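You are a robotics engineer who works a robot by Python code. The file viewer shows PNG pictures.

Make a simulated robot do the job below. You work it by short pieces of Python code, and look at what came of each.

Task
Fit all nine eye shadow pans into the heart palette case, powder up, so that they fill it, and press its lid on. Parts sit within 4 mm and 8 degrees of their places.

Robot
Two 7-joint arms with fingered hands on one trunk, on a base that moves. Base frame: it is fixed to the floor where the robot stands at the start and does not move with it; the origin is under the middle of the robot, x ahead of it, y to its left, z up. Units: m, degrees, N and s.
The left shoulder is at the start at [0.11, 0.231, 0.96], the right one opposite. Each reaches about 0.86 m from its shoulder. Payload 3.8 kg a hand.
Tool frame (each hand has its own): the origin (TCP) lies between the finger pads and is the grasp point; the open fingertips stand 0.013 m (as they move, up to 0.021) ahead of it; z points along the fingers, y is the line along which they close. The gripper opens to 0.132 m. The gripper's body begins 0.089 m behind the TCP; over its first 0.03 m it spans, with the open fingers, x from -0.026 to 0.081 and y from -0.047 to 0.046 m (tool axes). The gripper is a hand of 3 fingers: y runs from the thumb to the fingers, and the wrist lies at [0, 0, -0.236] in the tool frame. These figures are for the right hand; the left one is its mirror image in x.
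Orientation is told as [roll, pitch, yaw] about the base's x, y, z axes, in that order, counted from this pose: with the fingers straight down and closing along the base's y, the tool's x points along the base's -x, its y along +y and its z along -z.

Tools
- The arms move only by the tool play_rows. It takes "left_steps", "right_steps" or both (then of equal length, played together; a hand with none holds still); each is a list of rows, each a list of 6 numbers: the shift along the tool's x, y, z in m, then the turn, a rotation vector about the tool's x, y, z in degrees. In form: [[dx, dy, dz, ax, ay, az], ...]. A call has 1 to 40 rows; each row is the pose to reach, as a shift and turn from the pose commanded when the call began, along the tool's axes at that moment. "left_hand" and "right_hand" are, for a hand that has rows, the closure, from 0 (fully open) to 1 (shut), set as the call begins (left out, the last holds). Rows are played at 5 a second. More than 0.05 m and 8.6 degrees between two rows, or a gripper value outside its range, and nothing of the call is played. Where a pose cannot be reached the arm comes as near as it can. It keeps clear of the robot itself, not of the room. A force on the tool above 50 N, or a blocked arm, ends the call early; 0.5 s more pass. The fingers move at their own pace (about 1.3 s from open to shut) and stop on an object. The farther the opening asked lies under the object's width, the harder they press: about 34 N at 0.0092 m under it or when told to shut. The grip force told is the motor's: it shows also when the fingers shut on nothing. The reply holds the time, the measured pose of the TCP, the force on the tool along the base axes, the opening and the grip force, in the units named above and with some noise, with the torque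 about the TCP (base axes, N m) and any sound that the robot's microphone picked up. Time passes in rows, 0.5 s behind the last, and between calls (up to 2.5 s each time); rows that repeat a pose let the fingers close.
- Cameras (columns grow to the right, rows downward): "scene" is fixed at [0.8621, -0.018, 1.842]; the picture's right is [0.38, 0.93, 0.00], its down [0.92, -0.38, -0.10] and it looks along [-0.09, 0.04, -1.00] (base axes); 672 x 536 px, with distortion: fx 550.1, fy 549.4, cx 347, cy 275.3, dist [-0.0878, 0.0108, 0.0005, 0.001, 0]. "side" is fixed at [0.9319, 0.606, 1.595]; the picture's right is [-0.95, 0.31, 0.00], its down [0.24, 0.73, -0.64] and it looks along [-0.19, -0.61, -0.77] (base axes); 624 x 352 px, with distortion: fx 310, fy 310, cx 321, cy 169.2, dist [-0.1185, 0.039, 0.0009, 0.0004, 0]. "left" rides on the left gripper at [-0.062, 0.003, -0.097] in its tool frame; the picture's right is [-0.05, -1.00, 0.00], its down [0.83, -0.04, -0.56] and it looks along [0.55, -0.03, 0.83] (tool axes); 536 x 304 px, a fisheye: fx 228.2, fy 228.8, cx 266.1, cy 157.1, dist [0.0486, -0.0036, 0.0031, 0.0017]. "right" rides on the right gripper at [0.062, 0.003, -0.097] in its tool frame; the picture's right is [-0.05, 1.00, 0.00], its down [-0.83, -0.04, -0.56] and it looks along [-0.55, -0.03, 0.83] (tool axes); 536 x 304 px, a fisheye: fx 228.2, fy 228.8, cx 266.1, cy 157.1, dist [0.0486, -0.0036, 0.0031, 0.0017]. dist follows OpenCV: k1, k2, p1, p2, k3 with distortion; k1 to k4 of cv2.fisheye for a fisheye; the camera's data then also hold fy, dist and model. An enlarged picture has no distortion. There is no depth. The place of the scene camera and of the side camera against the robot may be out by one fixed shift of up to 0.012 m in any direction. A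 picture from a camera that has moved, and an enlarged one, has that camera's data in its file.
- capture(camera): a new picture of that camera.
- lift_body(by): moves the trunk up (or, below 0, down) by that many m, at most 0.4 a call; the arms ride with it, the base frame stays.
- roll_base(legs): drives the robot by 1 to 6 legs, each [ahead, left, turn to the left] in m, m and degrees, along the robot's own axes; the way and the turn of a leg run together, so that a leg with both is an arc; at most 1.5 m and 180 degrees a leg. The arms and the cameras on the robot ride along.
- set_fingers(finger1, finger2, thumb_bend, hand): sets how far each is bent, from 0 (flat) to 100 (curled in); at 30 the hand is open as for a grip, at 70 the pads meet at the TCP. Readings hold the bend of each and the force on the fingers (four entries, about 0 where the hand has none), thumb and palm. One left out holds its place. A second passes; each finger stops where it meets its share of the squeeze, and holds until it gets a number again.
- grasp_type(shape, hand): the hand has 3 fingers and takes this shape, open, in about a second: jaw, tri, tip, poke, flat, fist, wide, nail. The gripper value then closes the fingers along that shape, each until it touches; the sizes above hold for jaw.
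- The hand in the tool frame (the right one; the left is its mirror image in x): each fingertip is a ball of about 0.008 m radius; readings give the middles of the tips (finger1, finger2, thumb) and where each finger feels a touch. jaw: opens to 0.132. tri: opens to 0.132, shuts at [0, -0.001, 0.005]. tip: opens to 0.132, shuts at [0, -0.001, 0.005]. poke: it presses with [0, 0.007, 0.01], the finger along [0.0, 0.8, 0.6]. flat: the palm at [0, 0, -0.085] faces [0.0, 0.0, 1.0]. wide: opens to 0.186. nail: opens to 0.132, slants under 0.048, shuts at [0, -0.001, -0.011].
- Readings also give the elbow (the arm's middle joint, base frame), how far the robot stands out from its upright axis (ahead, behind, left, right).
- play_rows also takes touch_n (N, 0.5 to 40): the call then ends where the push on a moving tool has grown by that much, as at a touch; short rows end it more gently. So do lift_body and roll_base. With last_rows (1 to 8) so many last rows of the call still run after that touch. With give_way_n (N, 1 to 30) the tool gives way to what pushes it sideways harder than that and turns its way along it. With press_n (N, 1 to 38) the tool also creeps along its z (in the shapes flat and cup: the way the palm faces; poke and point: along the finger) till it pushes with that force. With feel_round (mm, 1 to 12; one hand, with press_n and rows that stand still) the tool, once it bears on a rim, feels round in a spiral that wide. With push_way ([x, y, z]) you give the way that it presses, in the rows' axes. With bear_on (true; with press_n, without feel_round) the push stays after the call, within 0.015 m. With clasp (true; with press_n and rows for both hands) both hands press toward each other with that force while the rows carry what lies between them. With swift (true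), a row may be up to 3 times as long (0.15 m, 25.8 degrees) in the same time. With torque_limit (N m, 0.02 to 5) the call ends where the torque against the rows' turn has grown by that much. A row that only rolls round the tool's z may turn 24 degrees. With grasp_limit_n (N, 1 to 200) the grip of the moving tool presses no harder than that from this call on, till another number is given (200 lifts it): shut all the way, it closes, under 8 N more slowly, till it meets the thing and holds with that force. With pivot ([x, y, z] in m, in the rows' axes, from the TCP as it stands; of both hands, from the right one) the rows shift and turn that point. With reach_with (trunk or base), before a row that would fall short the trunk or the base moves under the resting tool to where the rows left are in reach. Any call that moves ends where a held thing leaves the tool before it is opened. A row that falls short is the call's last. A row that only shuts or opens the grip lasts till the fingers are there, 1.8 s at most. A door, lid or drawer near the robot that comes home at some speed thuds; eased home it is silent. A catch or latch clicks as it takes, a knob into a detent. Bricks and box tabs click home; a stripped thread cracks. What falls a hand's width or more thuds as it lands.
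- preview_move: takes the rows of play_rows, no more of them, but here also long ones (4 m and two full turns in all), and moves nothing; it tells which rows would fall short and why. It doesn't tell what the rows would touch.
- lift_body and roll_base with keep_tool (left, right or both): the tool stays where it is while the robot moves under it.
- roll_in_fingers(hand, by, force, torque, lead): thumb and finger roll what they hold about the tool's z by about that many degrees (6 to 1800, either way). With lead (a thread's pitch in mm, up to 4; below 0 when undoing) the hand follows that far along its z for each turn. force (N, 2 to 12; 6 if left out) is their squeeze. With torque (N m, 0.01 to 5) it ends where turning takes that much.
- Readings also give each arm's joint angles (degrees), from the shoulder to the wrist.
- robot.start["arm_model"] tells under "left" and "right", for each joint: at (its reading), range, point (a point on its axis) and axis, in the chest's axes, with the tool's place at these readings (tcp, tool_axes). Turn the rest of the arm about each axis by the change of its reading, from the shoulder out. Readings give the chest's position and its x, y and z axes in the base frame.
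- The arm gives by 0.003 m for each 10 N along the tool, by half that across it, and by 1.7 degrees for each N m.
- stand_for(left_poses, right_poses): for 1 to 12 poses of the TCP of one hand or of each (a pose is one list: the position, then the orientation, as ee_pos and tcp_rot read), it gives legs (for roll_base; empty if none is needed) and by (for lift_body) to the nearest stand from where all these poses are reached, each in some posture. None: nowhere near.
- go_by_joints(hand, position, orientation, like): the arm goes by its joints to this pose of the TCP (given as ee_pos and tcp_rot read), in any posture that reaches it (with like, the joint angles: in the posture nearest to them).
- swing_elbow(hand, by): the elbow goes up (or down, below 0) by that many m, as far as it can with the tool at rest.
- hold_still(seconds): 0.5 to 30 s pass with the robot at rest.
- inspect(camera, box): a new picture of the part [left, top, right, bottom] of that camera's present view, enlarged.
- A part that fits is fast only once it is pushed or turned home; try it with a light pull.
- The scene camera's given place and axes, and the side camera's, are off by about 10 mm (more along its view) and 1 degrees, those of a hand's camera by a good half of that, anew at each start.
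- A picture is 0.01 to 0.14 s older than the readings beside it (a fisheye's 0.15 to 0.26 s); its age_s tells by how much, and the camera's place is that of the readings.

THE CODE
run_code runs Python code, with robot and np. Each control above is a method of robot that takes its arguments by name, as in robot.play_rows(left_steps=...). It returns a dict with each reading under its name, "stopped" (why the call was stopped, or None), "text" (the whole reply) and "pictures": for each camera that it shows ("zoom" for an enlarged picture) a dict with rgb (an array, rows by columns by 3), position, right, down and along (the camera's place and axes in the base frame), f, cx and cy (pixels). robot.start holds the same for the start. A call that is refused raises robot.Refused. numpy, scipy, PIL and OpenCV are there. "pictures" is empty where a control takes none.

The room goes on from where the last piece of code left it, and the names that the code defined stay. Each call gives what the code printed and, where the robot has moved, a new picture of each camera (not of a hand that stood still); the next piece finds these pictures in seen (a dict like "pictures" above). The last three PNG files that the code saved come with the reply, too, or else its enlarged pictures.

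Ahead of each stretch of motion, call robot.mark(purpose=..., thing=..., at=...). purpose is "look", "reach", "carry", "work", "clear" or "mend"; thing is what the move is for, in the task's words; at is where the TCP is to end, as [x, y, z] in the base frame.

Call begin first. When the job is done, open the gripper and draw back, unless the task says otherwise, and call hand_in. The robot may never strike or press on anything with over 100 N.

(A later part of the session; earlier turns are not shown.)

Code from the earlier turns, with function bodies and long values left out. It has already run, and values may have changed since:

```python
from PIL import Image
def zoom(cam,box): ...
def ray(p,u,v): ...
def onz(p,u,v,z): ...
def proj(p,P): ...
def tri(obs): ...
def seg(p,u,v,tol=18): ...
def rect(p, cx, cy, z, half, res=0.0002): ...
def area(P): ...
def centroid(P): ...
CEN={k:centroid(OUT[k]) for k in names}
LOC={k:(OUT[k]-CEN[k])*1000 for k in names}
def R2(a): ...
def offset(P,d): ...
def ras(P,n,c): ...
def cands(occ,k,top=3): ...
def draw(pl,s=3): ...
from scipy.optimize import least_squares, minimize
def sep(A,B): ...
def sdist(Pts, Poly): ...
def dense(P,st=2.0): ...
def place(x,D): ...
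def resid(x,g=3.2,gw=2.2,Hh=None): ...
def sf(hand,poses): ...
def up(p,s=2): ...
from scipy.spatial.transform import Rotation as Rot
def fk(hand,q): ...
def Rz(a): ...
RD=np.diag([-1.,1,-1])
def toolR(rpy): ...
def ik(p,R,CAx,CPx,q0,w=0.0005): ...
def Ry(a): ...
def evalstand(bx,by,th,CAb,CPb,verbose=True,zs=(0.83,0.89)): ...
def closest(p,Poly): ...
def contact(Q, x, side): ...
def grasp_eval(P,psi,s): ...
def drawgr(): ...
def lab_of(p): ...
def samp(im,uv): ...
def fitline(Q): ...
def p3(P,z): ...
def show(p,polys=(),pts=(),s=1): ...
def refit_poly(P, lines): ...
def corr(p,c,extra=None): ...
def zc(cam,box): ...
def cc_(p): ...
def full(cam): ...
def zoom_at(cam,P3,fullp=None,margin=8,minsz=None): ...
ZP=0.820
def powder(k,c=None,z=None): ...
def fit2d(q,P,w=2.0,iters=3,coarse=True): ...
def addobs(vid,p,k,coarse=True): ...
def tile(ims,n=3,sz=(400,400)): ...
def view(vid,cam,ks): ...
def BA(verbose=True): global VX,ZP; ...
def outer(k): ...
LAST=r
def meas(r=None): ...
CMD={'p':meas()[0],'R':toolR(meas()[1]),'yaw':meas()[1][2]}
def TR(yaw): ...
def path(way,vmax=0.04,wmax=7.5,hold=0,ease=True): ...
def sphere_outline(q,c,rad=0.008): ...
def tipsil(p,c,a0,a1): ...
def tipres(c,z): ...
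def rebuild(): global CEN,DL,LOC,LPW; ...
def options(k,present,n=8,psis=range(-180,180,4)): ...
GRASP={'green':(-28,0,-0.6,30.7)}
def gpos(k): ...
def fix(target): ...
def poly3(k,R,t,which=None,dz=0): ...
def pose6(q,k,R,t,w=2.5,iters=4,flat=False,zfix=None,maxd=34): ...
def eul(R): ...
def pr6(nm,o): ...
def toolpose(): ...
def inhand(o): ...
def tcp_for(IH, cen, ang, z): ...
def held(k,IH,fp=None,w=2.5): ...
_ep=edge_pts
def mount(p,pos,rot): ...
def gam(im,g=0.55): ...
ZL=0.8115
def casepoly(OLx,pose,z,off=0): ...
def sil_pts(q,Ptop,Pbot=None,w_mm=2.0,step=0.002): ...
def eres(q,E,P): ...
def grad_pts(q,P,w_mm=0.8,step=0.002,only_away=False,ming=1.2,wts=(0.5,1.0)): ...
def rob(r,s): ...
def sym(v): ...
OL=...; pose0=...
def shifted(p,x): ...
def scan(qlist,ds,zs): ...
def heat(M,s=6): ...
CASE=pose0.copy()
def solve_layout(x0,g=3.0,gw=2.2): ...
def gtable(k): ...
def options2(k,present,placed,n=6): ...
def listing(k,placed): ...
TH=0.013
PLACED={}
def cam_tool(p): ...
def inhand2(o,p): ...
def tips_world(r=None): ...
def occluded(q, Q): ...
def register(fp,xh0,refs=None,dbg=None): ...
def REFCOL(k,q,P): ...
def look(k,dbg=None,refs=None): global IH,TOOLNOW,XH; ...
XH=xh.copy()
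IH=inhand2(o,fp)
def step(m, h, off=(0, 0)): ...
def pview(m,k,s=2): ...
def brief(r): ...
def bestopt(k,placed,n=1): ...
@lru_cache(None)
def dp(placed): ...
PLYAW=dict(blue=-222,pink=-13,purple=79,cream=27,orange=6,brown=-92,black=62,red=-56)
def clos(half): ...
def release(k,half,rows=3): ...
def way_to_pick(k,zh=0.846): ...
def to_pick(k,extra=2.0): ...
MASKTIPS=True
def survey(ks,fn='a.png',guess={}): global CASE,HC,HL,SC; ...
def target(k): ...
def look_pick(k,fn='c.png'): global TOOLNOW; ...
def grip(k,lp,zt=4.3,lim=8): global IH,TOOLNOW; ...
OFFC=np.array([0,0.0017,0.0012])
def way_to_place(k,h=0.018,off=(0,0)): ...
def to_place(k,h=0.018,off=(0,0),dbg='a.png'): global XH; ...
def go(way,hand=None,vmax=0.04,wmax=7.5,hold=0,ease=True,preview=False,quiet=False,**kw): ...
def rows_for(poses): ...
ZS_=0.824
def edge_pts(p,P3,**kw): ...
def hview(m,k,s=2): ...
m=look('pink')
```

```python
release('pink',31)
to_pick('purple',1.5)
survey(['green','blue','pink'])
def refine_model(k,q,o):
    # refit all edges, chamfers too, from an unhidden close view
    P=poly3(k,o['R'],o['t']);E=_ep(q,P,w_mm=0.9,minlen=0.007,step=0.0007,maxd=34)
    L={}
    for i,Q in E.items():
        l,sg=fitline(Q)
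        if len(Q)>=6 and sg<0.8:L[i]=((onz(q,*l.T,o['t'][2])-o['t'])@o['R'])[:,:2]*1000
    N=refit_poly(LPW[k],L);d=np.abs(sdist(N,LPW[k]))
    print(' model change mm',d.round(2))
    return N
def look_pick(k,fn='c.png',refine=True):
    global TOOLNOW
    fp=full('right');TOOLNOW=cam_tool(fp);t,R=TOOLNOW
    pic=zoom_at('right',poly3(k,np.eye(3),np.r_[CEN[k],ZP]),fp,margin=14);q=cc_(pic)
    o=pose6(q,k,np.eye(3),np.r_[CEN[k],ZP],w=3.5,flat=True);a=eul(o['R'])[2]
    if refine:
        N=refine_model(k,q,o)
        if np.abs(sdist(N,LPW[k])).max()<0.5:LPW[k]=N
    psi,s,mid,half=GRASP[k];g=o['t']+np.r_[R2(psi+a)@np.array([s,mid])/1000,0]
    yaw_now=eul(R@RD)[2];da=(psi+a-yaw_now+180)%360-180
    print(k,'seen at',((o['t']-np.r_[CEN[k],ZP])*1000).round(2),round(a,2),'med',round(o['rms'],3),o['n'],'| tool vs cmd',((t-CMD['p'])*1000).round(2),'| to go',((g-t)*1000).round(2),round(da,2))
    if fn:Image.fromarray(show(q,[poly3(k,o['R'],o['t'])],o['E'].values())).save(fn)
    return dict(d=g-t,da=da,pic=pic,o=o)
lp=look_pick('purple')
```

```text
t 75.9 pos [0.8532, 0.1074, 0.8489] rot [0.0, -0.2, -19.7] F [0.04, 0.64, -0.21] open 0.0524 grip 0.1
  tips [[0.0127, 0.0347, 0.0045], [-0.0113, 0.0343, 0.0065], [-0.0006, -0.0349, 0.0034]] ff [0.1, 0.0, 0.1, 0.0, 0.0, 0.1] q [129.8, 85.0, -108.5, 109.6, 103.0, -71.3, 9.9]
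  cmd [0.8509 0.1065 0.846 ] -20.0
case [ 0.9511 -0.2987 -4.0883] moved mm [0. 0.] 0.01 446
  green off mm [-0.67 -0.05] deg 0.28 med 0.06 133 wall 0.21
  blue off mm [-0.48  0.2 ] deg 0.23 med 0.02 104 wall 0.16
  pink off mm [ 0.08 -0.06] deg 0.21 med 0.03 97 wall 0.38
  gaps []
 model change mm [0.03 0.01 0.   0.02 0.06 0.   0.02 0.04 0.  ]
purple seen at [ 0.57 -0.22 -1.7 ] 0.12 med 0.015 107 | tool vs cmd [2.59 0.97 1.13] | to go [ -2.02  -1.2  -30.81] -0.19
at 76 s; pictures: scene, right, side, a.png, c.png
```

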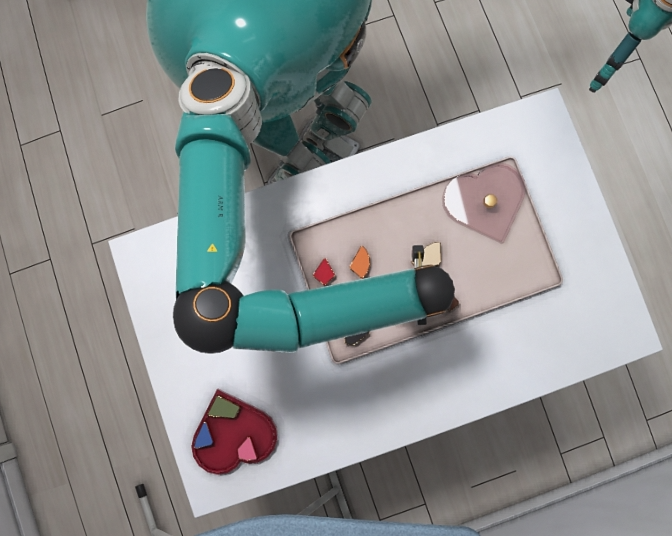

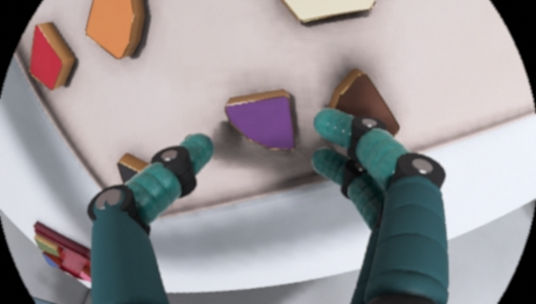

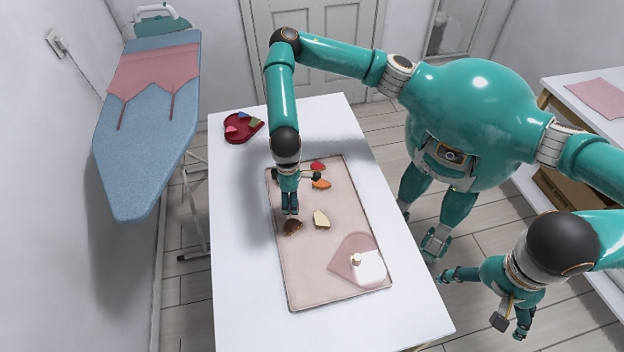

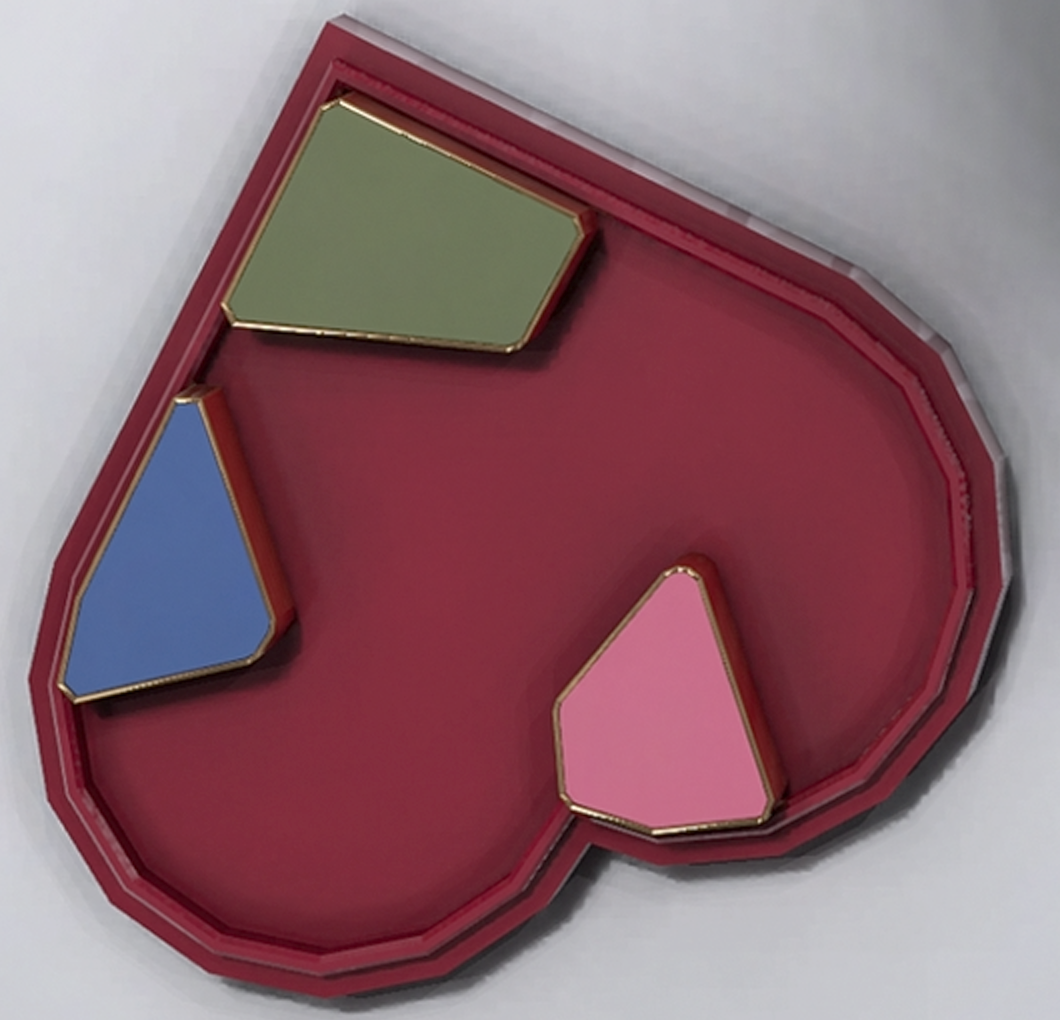

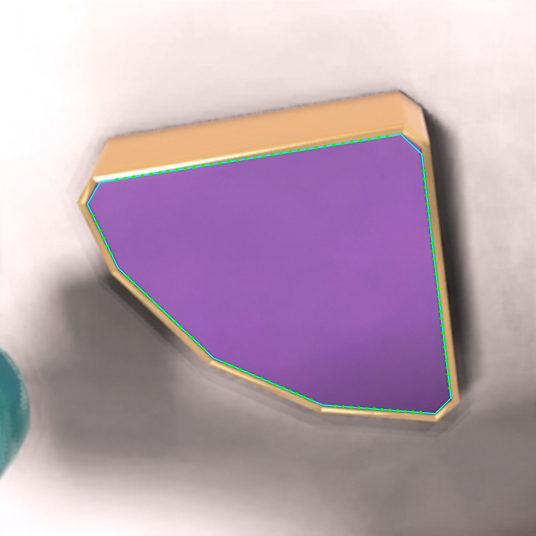

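```python
fp=full('right');t,R=cam_tool(fp)
pk=zc('right',[320,90,420,190]);pk2=zc('right',[130,115,230,215])
Image.fromarray(np.hstack([pk['rgb'],pk2['rgb']])).save('a.png')
def on_toolx(q,u,v,x):
    d=R.T@ray(q,u,v);o_=R.T@(q['position']-t);return o_+d*(x-o_[0])/d[0]
print(on_toolx(cc_(fp),366,122,0.0215),on_toolx(cc_(fp),171,156,0.0095),on_toolx(cc_(fp),424,166,0.0225))
def link_clear(tcp,yaw,half,obst,top,slope=None):
    out=[]
    for x,sg,z in((0.012,1,0.005),(-0.012,1,0.005),(0,-1,0.004)):
        a=np.array([x,sg*half/1000,z]);b=a+np.array([0,sg*KN[0],-KN[1]]);P=tcp+np.linspace(a,b,15)@TR(yaw).T
        rad=np.linspace(8,9.5,15);best=99
        for O in obst:
            dh=np.maximum(0,-sdist(P[:,:2]*1000,O));dv=np.maximum(0,(P[:,2]-top)*1000);best=min(best,(np.hypot(dh,dv)-rad).min())
        out.append(round(float(best),1))
    return out
k1=on_toolx(cc_(fp),366,122,0.0215);KN=(k1[1]-0.0345,0.005-k1[2]);print(KN)
for half in(34.5,32.5):
    print(half,link_clear(np.r_[gpos('purple'),ZP+0.0043],-20,half,[LOC['brown']+CEN['brown']*1000],ZP))
print(grasp_eval(LOC['purple'],-20,-1))
```

```text
[ 0.0215      0.0450638  -0.01436346] [ 0.0095     -0.0412766  -0.01661732] [ 0.0225      0.05271423 -0.04828206]
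(np.float64(0.010563802365644387), np.float64(0.019363456202118583))
34.5 [1.6, 2.9, 69.8]
32.5 [3.2, 4.5, 67.8]
(np.float64(18.06070696487239), np.float64(16.628610780707756), [np.float64(23.67801880122606), np.float64(26.74446435853809), np.float64(-30.330524931266268)])
at 76 s; pictures: a.png
```

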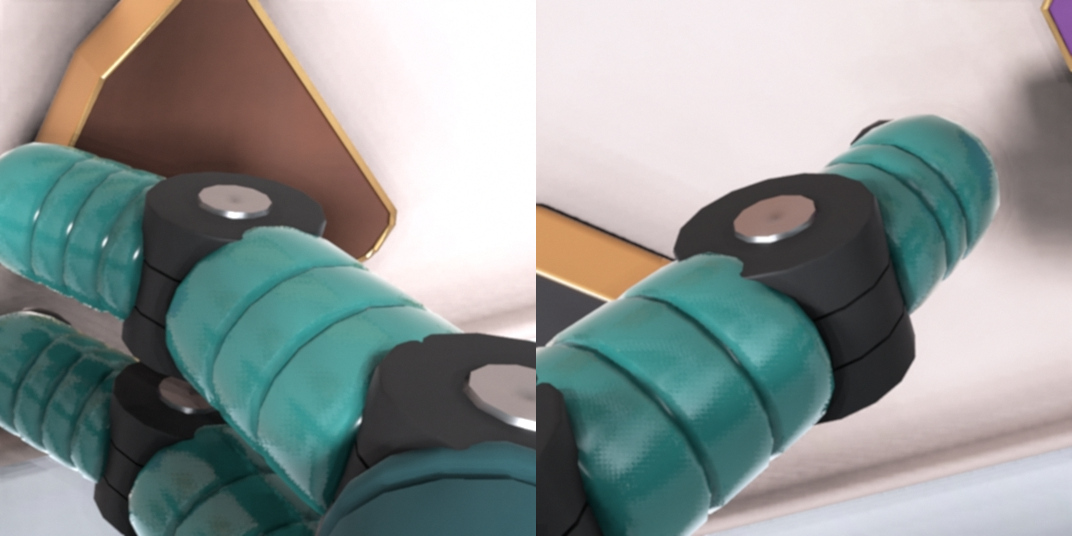

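```python
def grip(k,lp,zt=4.3,lim=8,half=None,shift=0):
    global IH,TOOLNOW
    sh=TR(CMD['yaw'])[:,1]*shift/1000
    go([(CMD['p']+lp['d']+[0,0,zt/1000]+sh,CMD['yaw']+lp['da'])],vmax=0.008,hold=1,quiet=True,hand=None if half is None else clos(half))
    print(' F',LAST['right_ft_force'],'ff',LAST['right_finger forces'],LAST['stopped'])
    if max(LAST['right_finger forces'])>1.0: print('finger touches something');return False
    go([(CMD['p']-sh,CMD['yaw'])],hand=1.0,grasp_limit_n=lim,hold=3,ease=False)
    fp=full('right');TOOLNOW=cam_tool(fp);t,R=TOOLNOW
    psi,s,mid,half=GRASP[k];a=eul(R@RD)[2]-psi
    R0=Rz(a);t0=t+np.r_[-R2(psi+a)@np.array([s,mid])/1000,-zt/1000]
    pic=zoom_at('right',poly3(k,R0,t0),fp,margin=14);q=cc_(pic);o=pose6(q,k,R0,t0,w=3.0);IH=inhand2(o,fp)
    print(' in hand',(IH[1]*1000).round(2),eul(RD@IH[0]).round(2),'med',round(o['rms'],3),o['n'])
    Image.fromarray(show(q,[poly3(k,o['R'],o['t'])],o['E'].values())).save('c.png')
    return min(LAST['right_finger forces'][i] for i in(0,1,4))>1.5 and abs(IH[1][2]-zt/1000)<0.0018 and np.abs(eul(RD@IH[0])[:2]).max()<3
ok=grip('purple',lp,zt=4.5,half=32.7);print(ok)
```

```text
F [-0.5, -0.9, -0.3] ff [0.0, 0.1, 0.0, 0.0, 0.1, 0.0] None
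t 79.1 pos [0.8508, 0.1066, 0.8202] rot [0.0, -0.2, -19.7] F [-0.13, 0.09, 0.09] open 0.0342 grip 5.7
  tips [[0.0116, 0.0258, 0.0047], [-0.0121, 0.0243, 0.0043], [0.0008, -0.0256, 0.0045]] ff [3.5, 1.7, 0.0, 0.0, 4.7, 0.0] q [126.4, 84.2, -109.1, 110.4, 100.4, -67.9, 11.3]
   ['right_touch: [[0.012, 0.0191, 0.005], [-0.0112, 0.0183, 0.0051], [0.0031, -0.0193, 0.0046]]']
  cmd [0.8489 0.1053 0.8197] -20.2
 in hand [1.14 1.18 0.75] [-0.19  0.34  9.58] med 0.007 68
False
at 79 s; pictures: scene, right, side, c.png
```

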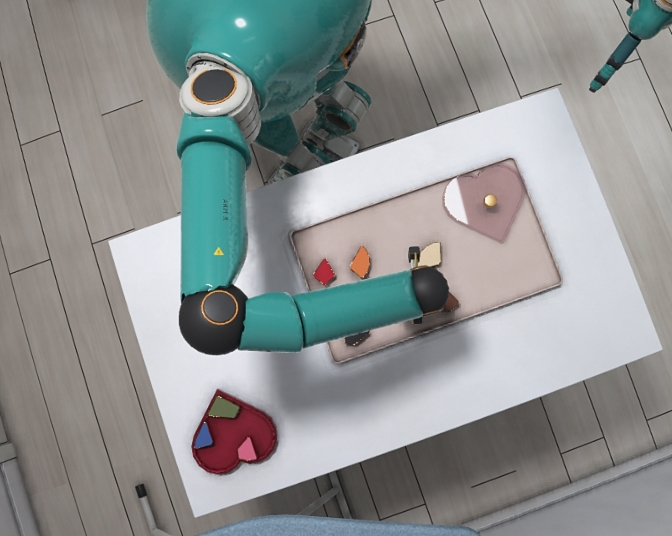

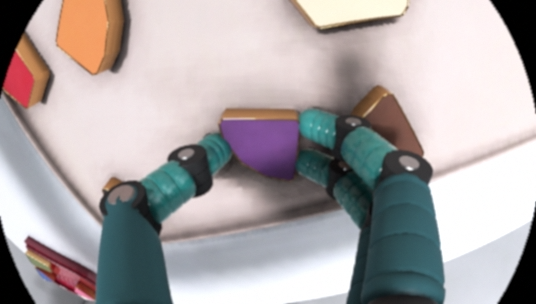

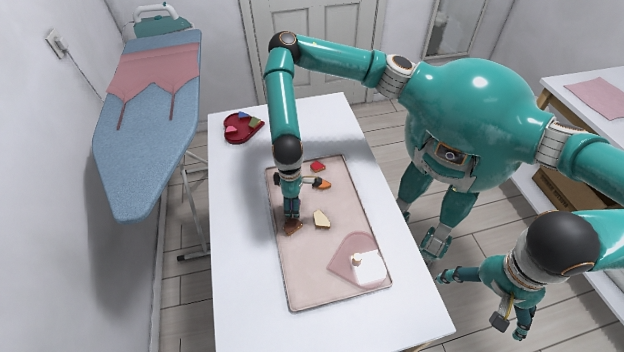

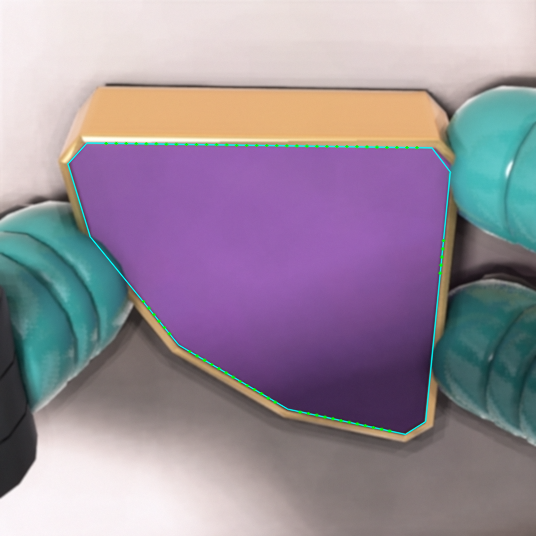

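```python
def placed_polys(): return {j:LOC[j]@R2(PLACED[j][0]).T+np.array(PLACED[j][1:3])*1000 for j in PLACED}
def tips_at_target(k,opn=0):
    cen,ang=target(k);yaw=ang-eul(RD@IH[0])[2];tp=np.r_[cen,ZS_]-TR(yaw)@IH[1]
    T=np.array(LAST['right_fingertips']);T[:,1]+=np.sign(T[:,1])*opn/1000
    W=tp+T@TR(yaw).T
    return yaw,{j:(-sdist(W[:,:2]*1000,P)-8).round(1) for j,P in placed_polys().items()},(-sdist(W[:,:2]*1000,casepoly(OL,CASE,0,-0.0076)[:,:2]*1000)).round(1)
print(tips_at_target('purple'));print(tips_at_target('purple',4))
print(grasp_eval(LOC['purple'],-9.6,1.1))
```

```text
(np.float64(89.36084253756503), {'green': array([35.3, 50.5, 87. ]), 'blue': array([67. , 90.7, 98.1]), 'pink': array([ 1.5, 22.9, 12.3])}, array([-33.1, -10.6,   6.9]))
(np.float64(89.36084253756503), {'green': array([31.8, 47.4, 90.8]), 'blue': array([ 66.5,  90.2, 100.6]), 'pink': array([ 4.2, 23.9, 13.8])}, array([-31.3, -10.3,  10.5]))
(np.float64(30.18757946157558), np.float64(28.755483277410917), [np.float64(25.76357309514921), np.float64(24.45608023470725), np.float64(-26.898771280098302)])
at 79 s; pictures: none, as the robot has not moved
```

```python
PLYAW['purple']=89
w=way_to_place('purple',h=0.017,off=(-1.2,-0.2));go(w,preview=True)
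robot.mark(purpose='carry',thing='purple eye shadow pan',at=[*map(float,w[-1][0]-[0,0,0.015])])
go([(CMD['p']+[0,0,0.02],CMD['yaw'])],vmax=0.01,hold=1)
fp=full('right');TOOLNOW=cam_tool(fp);t,R=TOOLNOW
pic=zoom_at('right',poly3('purple',R@IH[0],t+R@IH[1]),fp,margin=14);q=cc_(pic);o=pose6(q,'purple',R@IH[0],t+R@IH[1],w=3.0);IH=inhand2(o,fp)
print(' in hand',(IH[1]*1000).round(2),eul(RD@IH[0]).round(2),'med',round(o['rms'],3),o['n'])
Image.fromarray(show(q,[poly3('purple',o['R'],o['t'])],o['E'].values())).save('c.png')
```

```text
19 every row is in reach
right fingertips at the last pose, as now bent (base frame): [[0.961, -0.258, 0.839], [0.962, -0.234, 0.839], [1.011, -0.246, 0.84]]
t 80.3 pos [0.8507, 0.1064, 0.8398] rot [0.0, -0.2, -19.7] F [-1.0, -1.5, 0.5] open 0.034 grip 5.6
  tips [[0.0116, 0.0258, 0.0047], [-0.0121, 0.0243, 0.0043], [0.0008, -0.0256, 0.0045]] ff [3.3, 1.1, 0.0, 0.0, 4.0, 0.1] q [128.1, 85.2, -107.7, 110.7, 101.9, -70.7, 10.9]
   ['right_touch: [[0.0123, 0.0193, 0.0057], [-0.0109, 0.0179, 0.0046], [0.0036, -0.0191, 0.0042]]']
  cmd [0.8489 0.1053 0.8397] -20.2
 in hand [1.   0.87 1.12] [0.14 1.23 9.38] med 0.008 71
at 80 s; pictures: scene, right, side, c.png
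```

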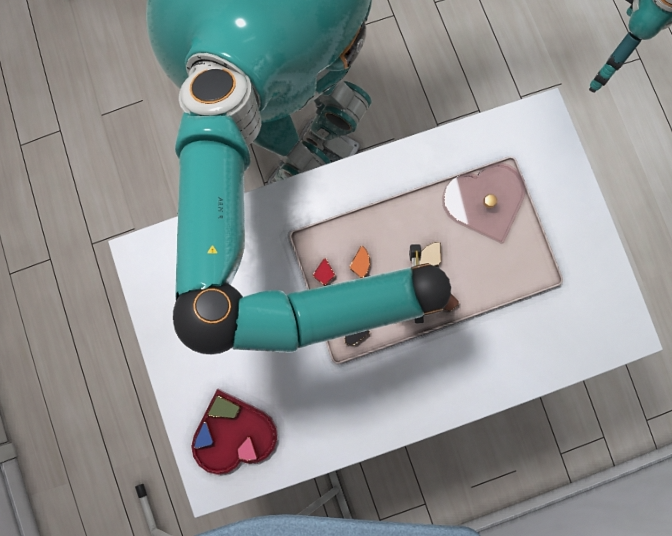

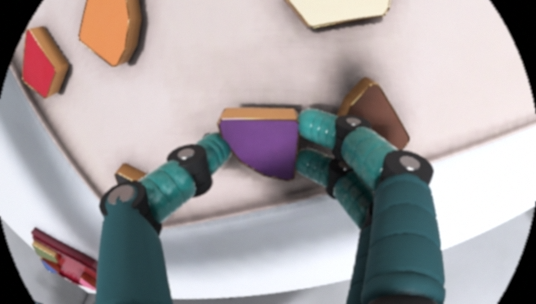

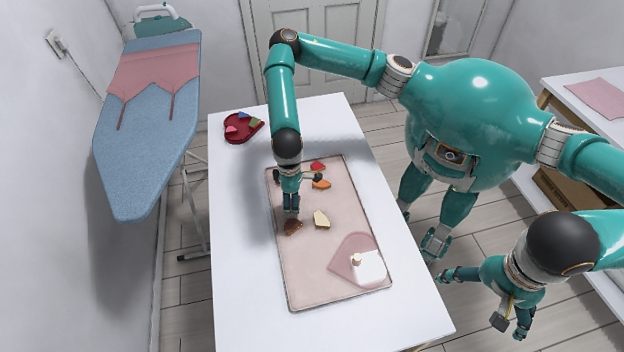

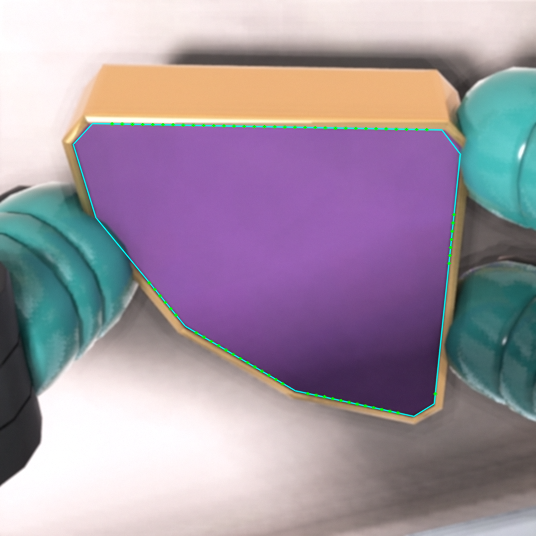

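```python
def way_to_place(k,h=0.018,off=(0,0)):
    cen,ang=target(k);a0=eul(RD@IH[0])[2];yaw=ang-a0;yaw+=360*np.round((PLYAW[k]-yaw)/360)
    tp=np.r_[cen+np.array(off)/1000,ZS_+h]-TR(yaw)@IH[1]+OFFC;here=CMD['p'].copy()
    return [(np.r_[here[:2],0.892],CMD['yaw']),(tp+[0,0,0.045],yaw),(tp,yaw)]
def to_place(k,h=0.018,off=(0,0),dbg='a.png'):
    global XH
    way=way_to_place(k,h,off);pv=robot.preview_move(right_steps=rows_for([(p,TR(y)) for p,y in path(way)[:40]]))
    print(pv['text'].split('\n')[0])
    if not pv['text'].startswith('every row'):return None
    robot.mark(purpose='carry',thing=k+' eye shadow pan',at=[*map(float,way[-1][0]-[0,0,h])])
    go(way,hold=3)
    fp=full('right');t,R=cam_tool(fp);XH=np.r_[CMD['p']-OFFC-t,0,0,np.radians(-0.2)]
    m=look(k,dbg);print(' actual-cmd mm',((m['t']-TR(CMD['yaw'])@IH[1]-CMD['p'])*1000).round(2));return m
m=to_place('purple',h=0.017,off=(-1.2,-0.2))
```

```text
every row is in reach
t 84.8 pos [0.9855, -0.2462, 0.8427] rot [-0.1, 0.2, 89.8] F [0.39, 0.0, -0.66] open 0.034 grip 5.6
  tips [[0.0116, 0.0258, 0.0047], [-0.0121, 0.0243, 0.0043], [0.0008, -0.0256, 0.0045]] ff [3.2, 1.1, 0.0, 0.1, 4.0, 0.0] q [111.9, 111.0, -106.8, 73.2, 112.0, -74.1, -164.7]
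   ['right_touch: [[0.012, 0.0192, 0.0058], [-0.0115, 0.018, 0.0056], [0.0026, -0.0195, 0.0038]]']
  cmd [ 0.9846 -0.2466  0.8433] 89.6
 in hand [1.1  0.91 0.78] [-0.12  1.62  9.17] med 0.016 70
 reg [-1.22 -0.07 -1.9 ] [ 0.07 -0.02 -0.2 ] sd [0.06 0.07 0.11] [('c', 9, 0.25), ('c', 9, 0.16), ('c', 30, 0.12), ('c', 6, 0.07), ('c', 17, 0.03), ('green', 68, 0.21), ('pink', 51, 0.19)]
 pan in case frame [ 0.9838 -0.2478  0.8402] [-0.25  1.74 98.77] | to go mm [ 1.08 -0.95] deg 0.17 above seat mm 16.22
 actual-cmd mm [ 0.07 -0.15 -2.32]
at 85 s; pictures: scene, right, side, a.png
```

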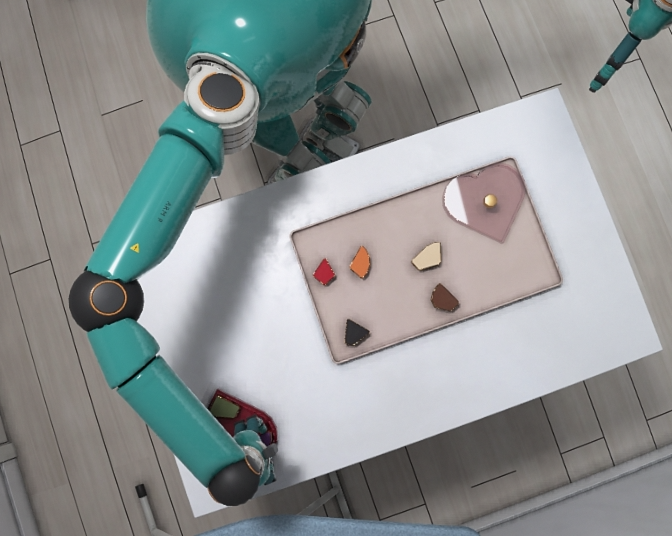

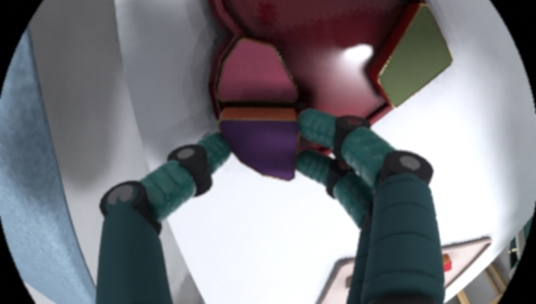

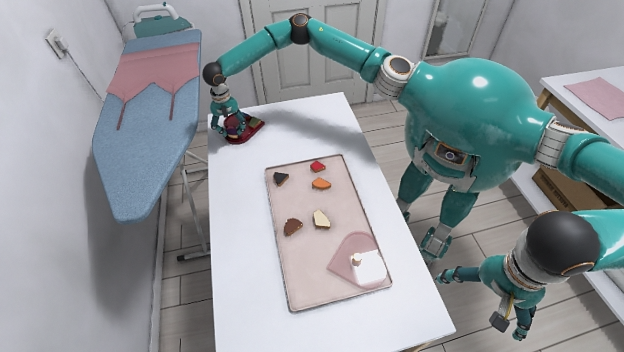

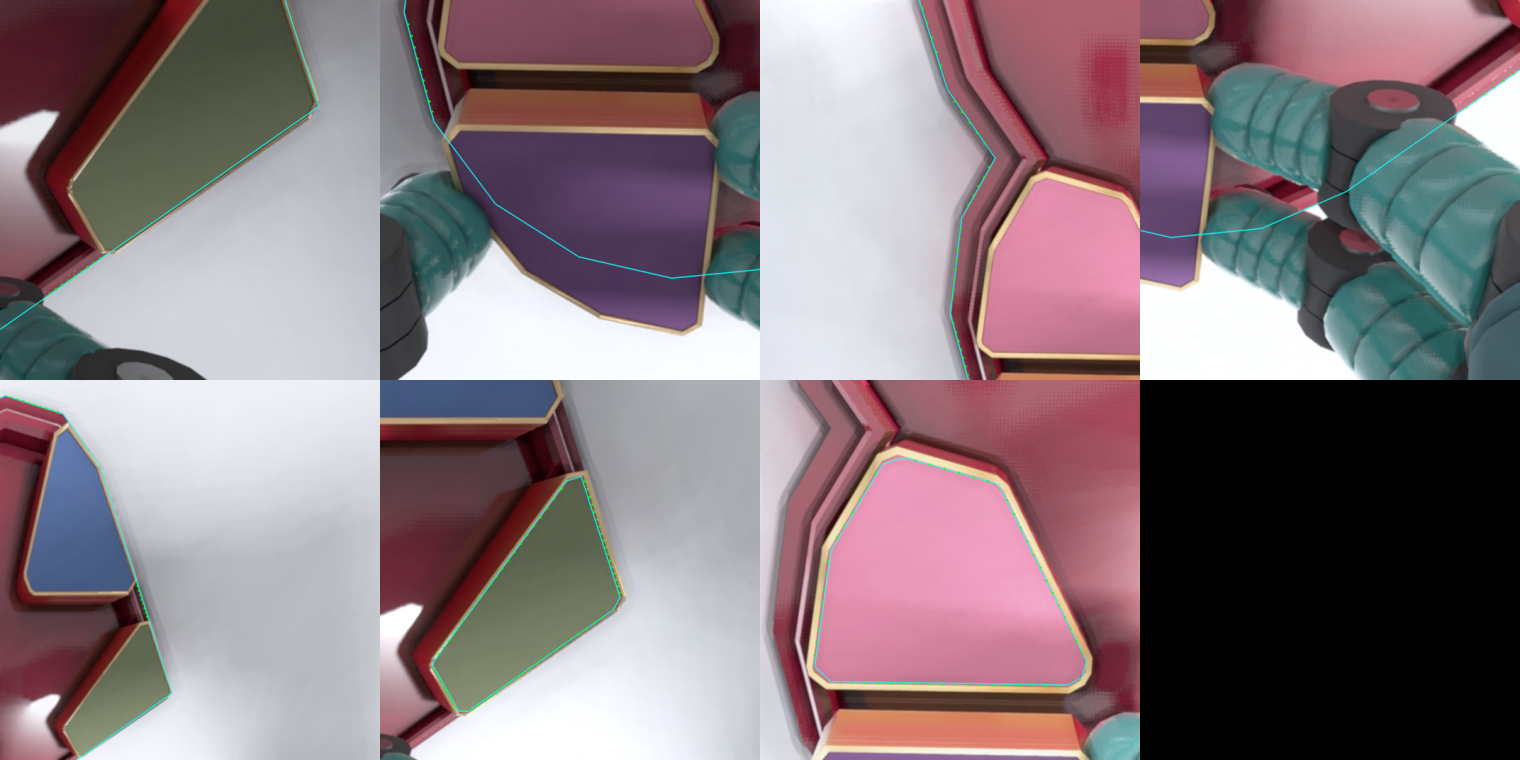

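```python
REGS=[]
def along_scene(P,dz):
    o_=cc_(SC)['position'];return o_+(P-o_)*((P[:,2]+dz-o_[2])/(P[:,2]-o_[2]))[:,None]
def register(fp,xh0,refs=None,dbg=None):
    PC=casepoly(OL,CASE,ZL);q0=shifted(fp,xh0);uv=proj(q0,dense(PC,0.004))
    uv=uv[(uv[:,0]>40)&(uv[:,0]<500)&(uv[:,1]>2)&(uv[:,1]<225)];boxes=[]
    rem=uv.copy()
    while len(rem)>2 and len(boxes)<7:
        cnt=[(np.abs(rem-u).max(1)<45).sum() for u in rem];u=rem[int(np.argmax(cnt))];m=np.abs(rem-u).max(1)<45
        c=(rem[m].min(0)+rem[m].max(0))/2;c[1]=max(c[1],55);boxes.append([c[0]-55,c[1]-55,c[0]+55,c[1]+55]);rem=rem[~m]
    pics=[zc('right',b) for b in boxes];pp=[]
    for k in (PLACED if refs is None else refs):
        P=poly3(k,Rz(PLACED[k][0]),np.r_[PLACED[k][1:3],ZS_]);u=proj(q0,P);c=u.mean(0)
        if 60<c[0]<480 and 12<c[1]<240:
            lo=u.min(0)-10;hi=u.max(0)+10;c=(lo+hi)/2;h=max((hi-lo).max(),80)/2
            pp.append((k,P,zc('right',[max(0,c[0]-h),max(0,c[1]-h),min(536,c[0]+h),min(304,c[1]+h)])))
    x=np.r_[xh0,0,0]
    pan3=[poly3(k,Rz(PLACED[k][0]),np.r_[PLACED[k][1:3],ZS_],LOC) for k in PLACED]
    def unhidden(q,E):
        # drop case-edge points that lie on or near a pan's top in the picture
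        out={}
        for i,Q in E.items():
            W=onz(q,*Q.T,ZS_)[:,:2];ok=np.ones(len(Q),bool)
            for P in pan3: ok&=sdist(W,P[:,:2])<-0.0012
            if ok.sum()>=3:out[i]=Q[ok]
        return out
    for it in range(4):
        w=[2.5,1.5,0.9,0.7][it];xh=x[:6]
        EE=[unhidden(shifted(c,xh),grad_pts(shifted(c,xh),PC,w_mm=w,only_away=True)) for c in pics]
        EP=[edge_pts(shifted(c,xh),along_scene(P,x[6]),w_mm=w,step=0.002,ref=REFCOL(k,shifted(c,xh),P),maxd=30) for k,P,c in pp]
        def f(x,raw=False):
            r=[eres(shifted(c,x),E,PC)-x[7] for c,E in zip(pics,EE)]+[eres(shifted(c,x),E,along_scene(P,x[6])) for (k,P,c),E in zip(pp,EP)]
            if raw:return r
            return np.r_[0.5*rob(np.concatenate(r),[0.0008,0.0004,0.0002,0.0002][it]),x[3:5]/0.002,x[5]/0.008,(x[:3]-xh0[:3])/0.002,x[6]/0.0004,x[7]/0.0001]
        s=least_squares(f,x,x_scale=[1e-3]*3+[0.01]*3+[1e-3]*2);x=s.x
    xh=x[:6].copy();r=f(x,True);sd=np.sqrt(np.diag(np.linalg.inv(s.jac.T@s.jac)))
    print(' reg',(xh[:3]*1000).round(2),np.degrees(xh[3:]).round(2),'dz,off',(x[6:]*1000).round(2),'sd',(sd[[0,1,2,6]]*1000).round(2),[(nm,len(a),round(float(np.median(abs(a)))*1000,2)) for nm,a in zip(['c']*len(pics)+[k for k,_,_ in pp],r) if len(a)])
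    if dbg:
        Image.fromarray(tile([gam(show(shifted(c,xh),[PC],E.values()),0.7) for c,E in zip(pics,EE)]+[gam(show(shifted(c,xh),[along_scene(P,x[6])],E.values()),0.7) for (k,P,c),E in zip(pp,EP)],5,(300,300))).save(dbg)
    return xh
def gaps(m,k,move=(0,0),da=0):
    B=poly3(k,m['R'],m['t'],LOC,-TH)[:,:2]*1000;c=B.mean(0);B=(B-c)@R2(da).T+c+move
    g={j:round(float(sep(B,P)),2) for j,P in placed_polys().items() if sep(B,P)<5}
    g['wall']=round(float(sdist(B,casepoly(OL,CASE,0,-0.0076)[:,:2]*1000).min()),2);return g
m=look('purple','a.png');print(gaps(m,'purple'),gaps(m,'purple',m['d']*1000+[-1.0,-0.1],m['da']))
Image.fromarray(hview(m,'purple',1)).save('b.png')
```

```text
in hand [1.09 0.91 0.79] [-0.13  1.61  9.17] med 0.013 69
 reg [-1.3   0.1  -1.95] [ 0.01 -0.01 -0.31] dz,off [ 0.33 -0.08] sd [0.07 0.07 0.18 0.16] [('c', 10, 0.03), ('c', 9, 0.12), ('c', 30, 0.12), ('c', 7, 0.08), ('c', 15, 0.03), ('green', 68, 0.12), ('pink', 51, 0.12)]
 pan in case frame [ 0.9838 -0.2477  0.8401] [-0.24  1.79 98.66] | to go mm [ 1.05 -1.09] deg 0.29 above seat mm 16.09
{'pink': 2.14, 'wall': -0.03} {'pink': 1.05, 'wall': 1.14}
at 85 s; pictures: a.png, b.png
```

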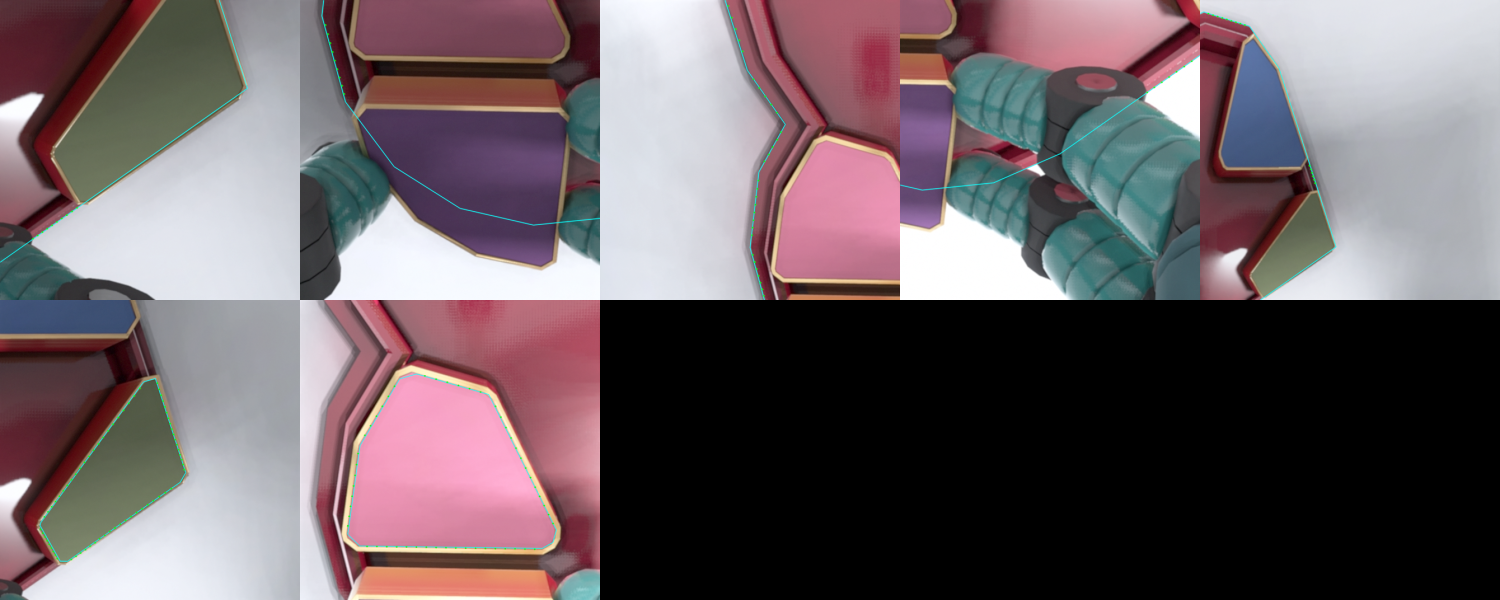

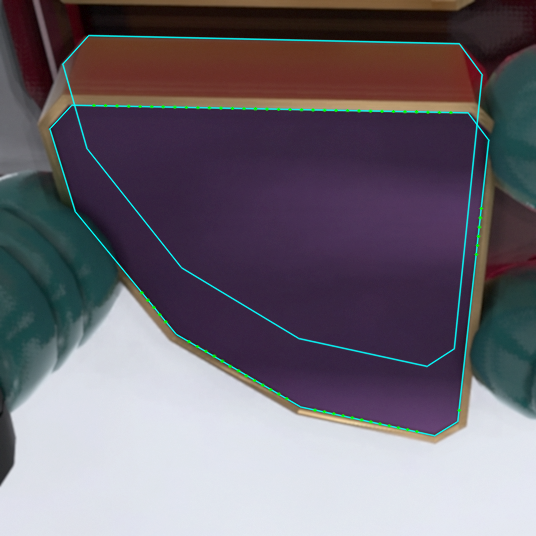

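```python
go([step(m,7.5,(-1.0,0.1))],vmax=0.004,hold=3)
m=look('purple');print(gaps(m,'purple'))
Image.fromarray(pview(m,'purple',1)).save('a.png')
```

```text
t 86.5 pos [0.9867, -0.2465, 0.8345] rot [-0.1, 0.2, 89.8] F [-0.1, -0.58, -0.21] open 0.0331 grip 5.4
  tips [[0.0129, 0.0248, 0.006], [-0.0121, 0.0243, 0.0043], [0.0008, -0.0256, 0.0045]] ff [2.7, 1.4, 0.0, 0.0, 3.7, 0.0] q [111.0, 110.6, -107.4, 73.1, 112.7, -72.7, -165.1]
   ['right_touch: [[0.0126, 0.0186, 0.0066], [-0.0109, 0.017, 0.0059], [0.0032, -0.0196, 0.0041]]']
  cmd [ 0.9847 -0.2476  0.8347] 89.9
 in hand [1.67 0.84 0.47] [-0.48 -0.7   8.87] med 0.011 69
 reg [-2.1  -0.87 -2.51] [ 0.01 -0.02 -0.28] dz,off [ 0.35 -0.09] sd [0.07 0.07 0.18 0.16] [('c', 10, 0.03), ('c', 9, 0.1), ('c', 5, 0.12), ('c', 28, 0.1), ('c', 11, 0.06), ('green', 68, 0.13), ('pink', 51, 0.11)]
 pan in case frame [ 0.984  -0.2496  0.8325] [-0.62 -0.48 98.3 ] | to go mm [0.86 0.38] deg 0.64 above seat mm 8.54
{'pink': 0.65, 'wall': 1.07}
at 87 s; pictures: scene, right, side, a.png
```

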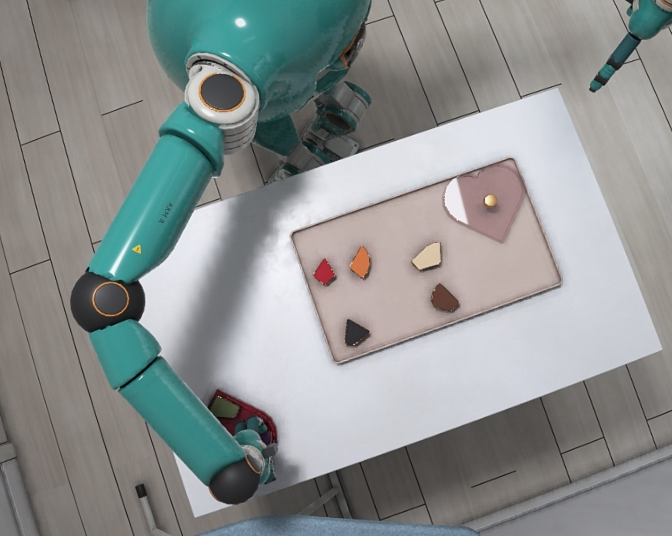

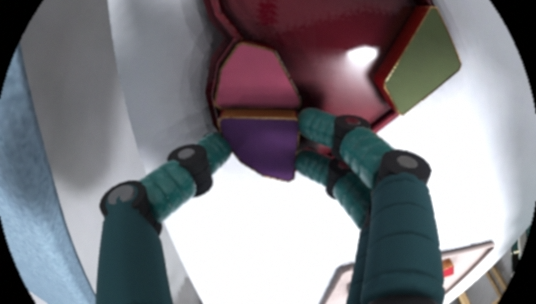

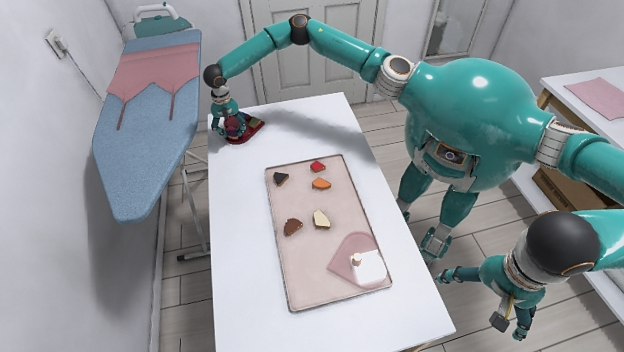

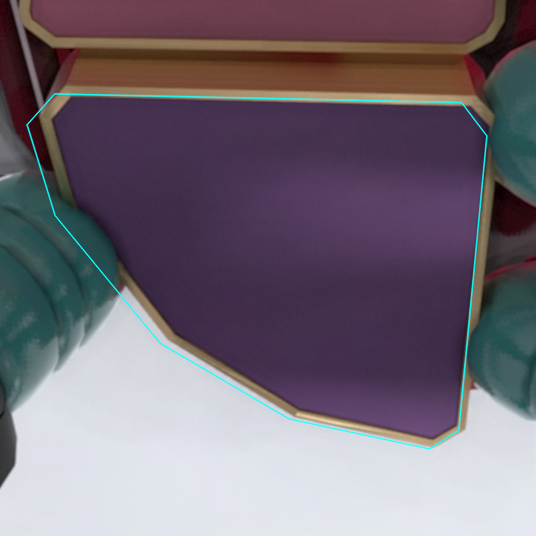

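```python
go([step(m,3.6,(-0.45,-0.05))],vmax=0.003,hold=3)
m=look('purple');print(gaps(m,'purple'))
Image.fromarray(pview(m,'purple',1)).save('a.png')
```

```text
t 88.0 pos [0.9855, -0.2468, 0.8309] rot [-0.1, 0.2, 90.6] F [-0.09, -0.16, 0.16] open 0.0335 grip 5.3
  tips [[0.0129, 0.0248, 0.006], [-0.0121, 0.0243, 0.0043], [0.0008, -0.0256, 0.0045]] ff [3.3, 1.2, 0.0, 0.0, 4.2, 0.0] q [110.4, 110.3, -107.7, 73.1, 113.1, -71.9, -166.1]
   ['right_touch: [[0.0117, 0.0188, 0.0049], [-0.0108, 0.0175, 0.0051], [0.0028, -0.0188, 0.003]]']
  cmd [ 0.9851 -0.2473  0.8298] 90.5
 in hand [1.84 0.77 0.43] [-0.52 -0.96  8.46] med 0.011 70
 reg [-1.02  0.74 -2.3 ] [ 0.   -0.04 -0.3 ] dz,off [ 0.39 -0.09] sd [0.07 0.07 0.18 0.15] [('c', 9, 0.05), ('c', 10, 0.05), ('c', 3, 0.1), ('c', 27, 0.11), ('c', 7, 0.07), ('c', 17, 0.09), ('green', 68, 0.15), ('pink', 49, 0.09)]
 pan in case frame [ 0.9844 -0.2494  0.8279] [-0.66 -0.69 98.92] | to go mm [0.46 0.17] deg 0.02 above seat mm 3.94
{'pink': 1.12, 'wall': 0.82}
at 88 s; pictures: scene, right, side, a.png
```

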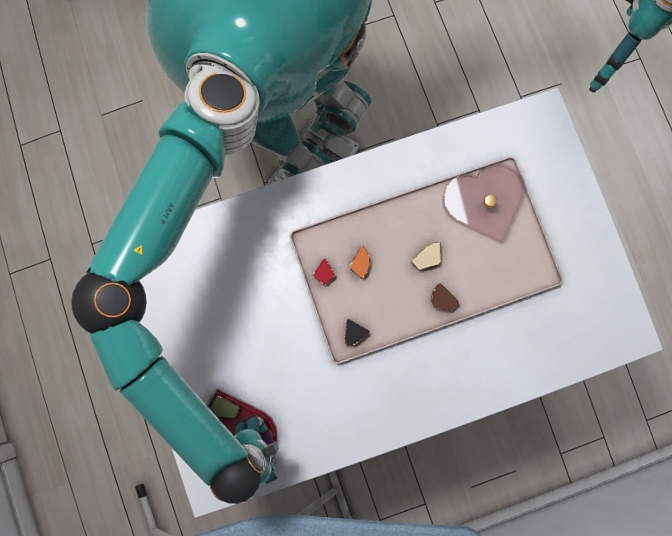

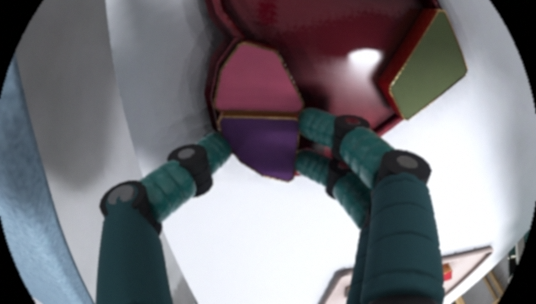

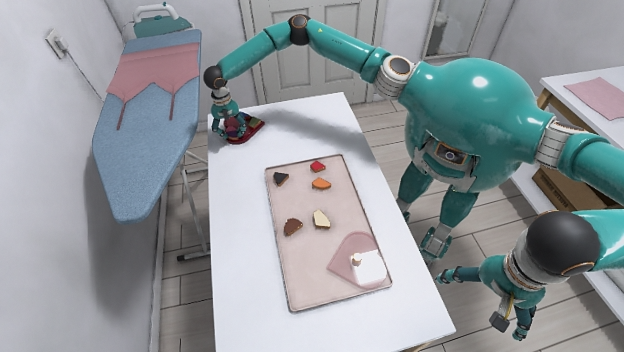

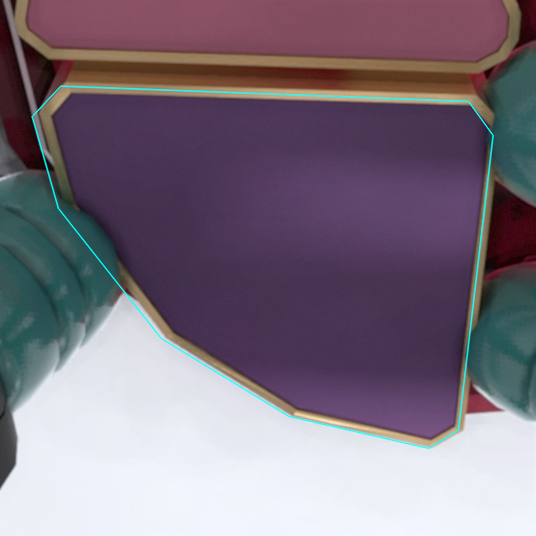

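```python
go([step(m,3.3,(0.2,0))],vmax=0.003,hold=1)
release('purple',31.5)
def look_seated(k,fn='a.png'):
    global XH,TOOLNOW
    fp=full('right');t,R=cam_tool(fp);c=np.r_[pose0[:2],ZL];Rx=Rot.from_rotvec(XH[3:]).as_matrix();TOOLNOW=(c+Rx@(t-c)+XH[:3],Rx@R)
    XH=register(fp,XH,[j for j in PLACED if j!=k]);cen,ang=target(k);R0=Rz(ang);t0=np.r_[cen,ZS_+0.001]
    pic=zoom_at('right',poly3(k,R0,t0)-XH[:3],fp,margin=16);q=shifted(pic,XH);o=pose6(q,k,R0,t0,w=3.0)
    print(k,'seated? off mm',((o['t']-np.r_[cen,ZS_])*1000).round(2),'angles',(eul(o['R'])-[0,0,(ang+180)%360-180]).round(2),'med',round(o['rms'],3),o['n'],gaps(dict(R=o['R'],t=o['t']),k))
    if fn:Image.fromarray(gam(show(q,[poly3(k,o['R'],o['t'])]),0.8)).save(fn)
    return o
o=look_seated('purple')
```

```text
t 88.9 pos [0.9883, -0.2482, 0.8292] rot [-0.1, 0.2, 90.6] F [-1.0, -0.6, 0.1] open 0.0335 grip 5.7
  tips [[0.0125, 0.0246, 0.0051], [-0.0121, 0.0243, 0.0043], [0.0008, -0.0256, 0.0045]] ff [3.3, 1.5, 0.1, 0.0, 3.7, 0.0] q [110.4, 110.2, -107.7, 72.7, 113.2, -71.9, -166.3]
   ['right_touch: [[0.0115, 0.0196, 0.0048], [-0.0107, 0.017, 0.0053], [0.0026, -0.0192, 0.0041]]']
  cmd [ 0.9857 -0.2471  0.8291] 90.5
 reg [-0.69 -1.27 -0.38] [-0.1  -0.06 -0.1 ] dz,off [ 0.27 -0.12] sd [0.07 0.07 0.17 0.16] [('c', 7, 0.11), ('c', 22, 0.13), ('c', 10, 0.04), ('c', 26, 0.08), ('c', 7, 0.21), ('c', 30, 0.1), ('green', 68, 0.23), ('pink', 51, 0.13)]
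purple seated? off mm [ 0.55 -1.05  0.81] angles [-0.19  0.18 -0.97] med 0.009 107 {'pink': -0.1, 'wall': 0.53}
at 90 s; pictures: scene, right, side, a.png
```

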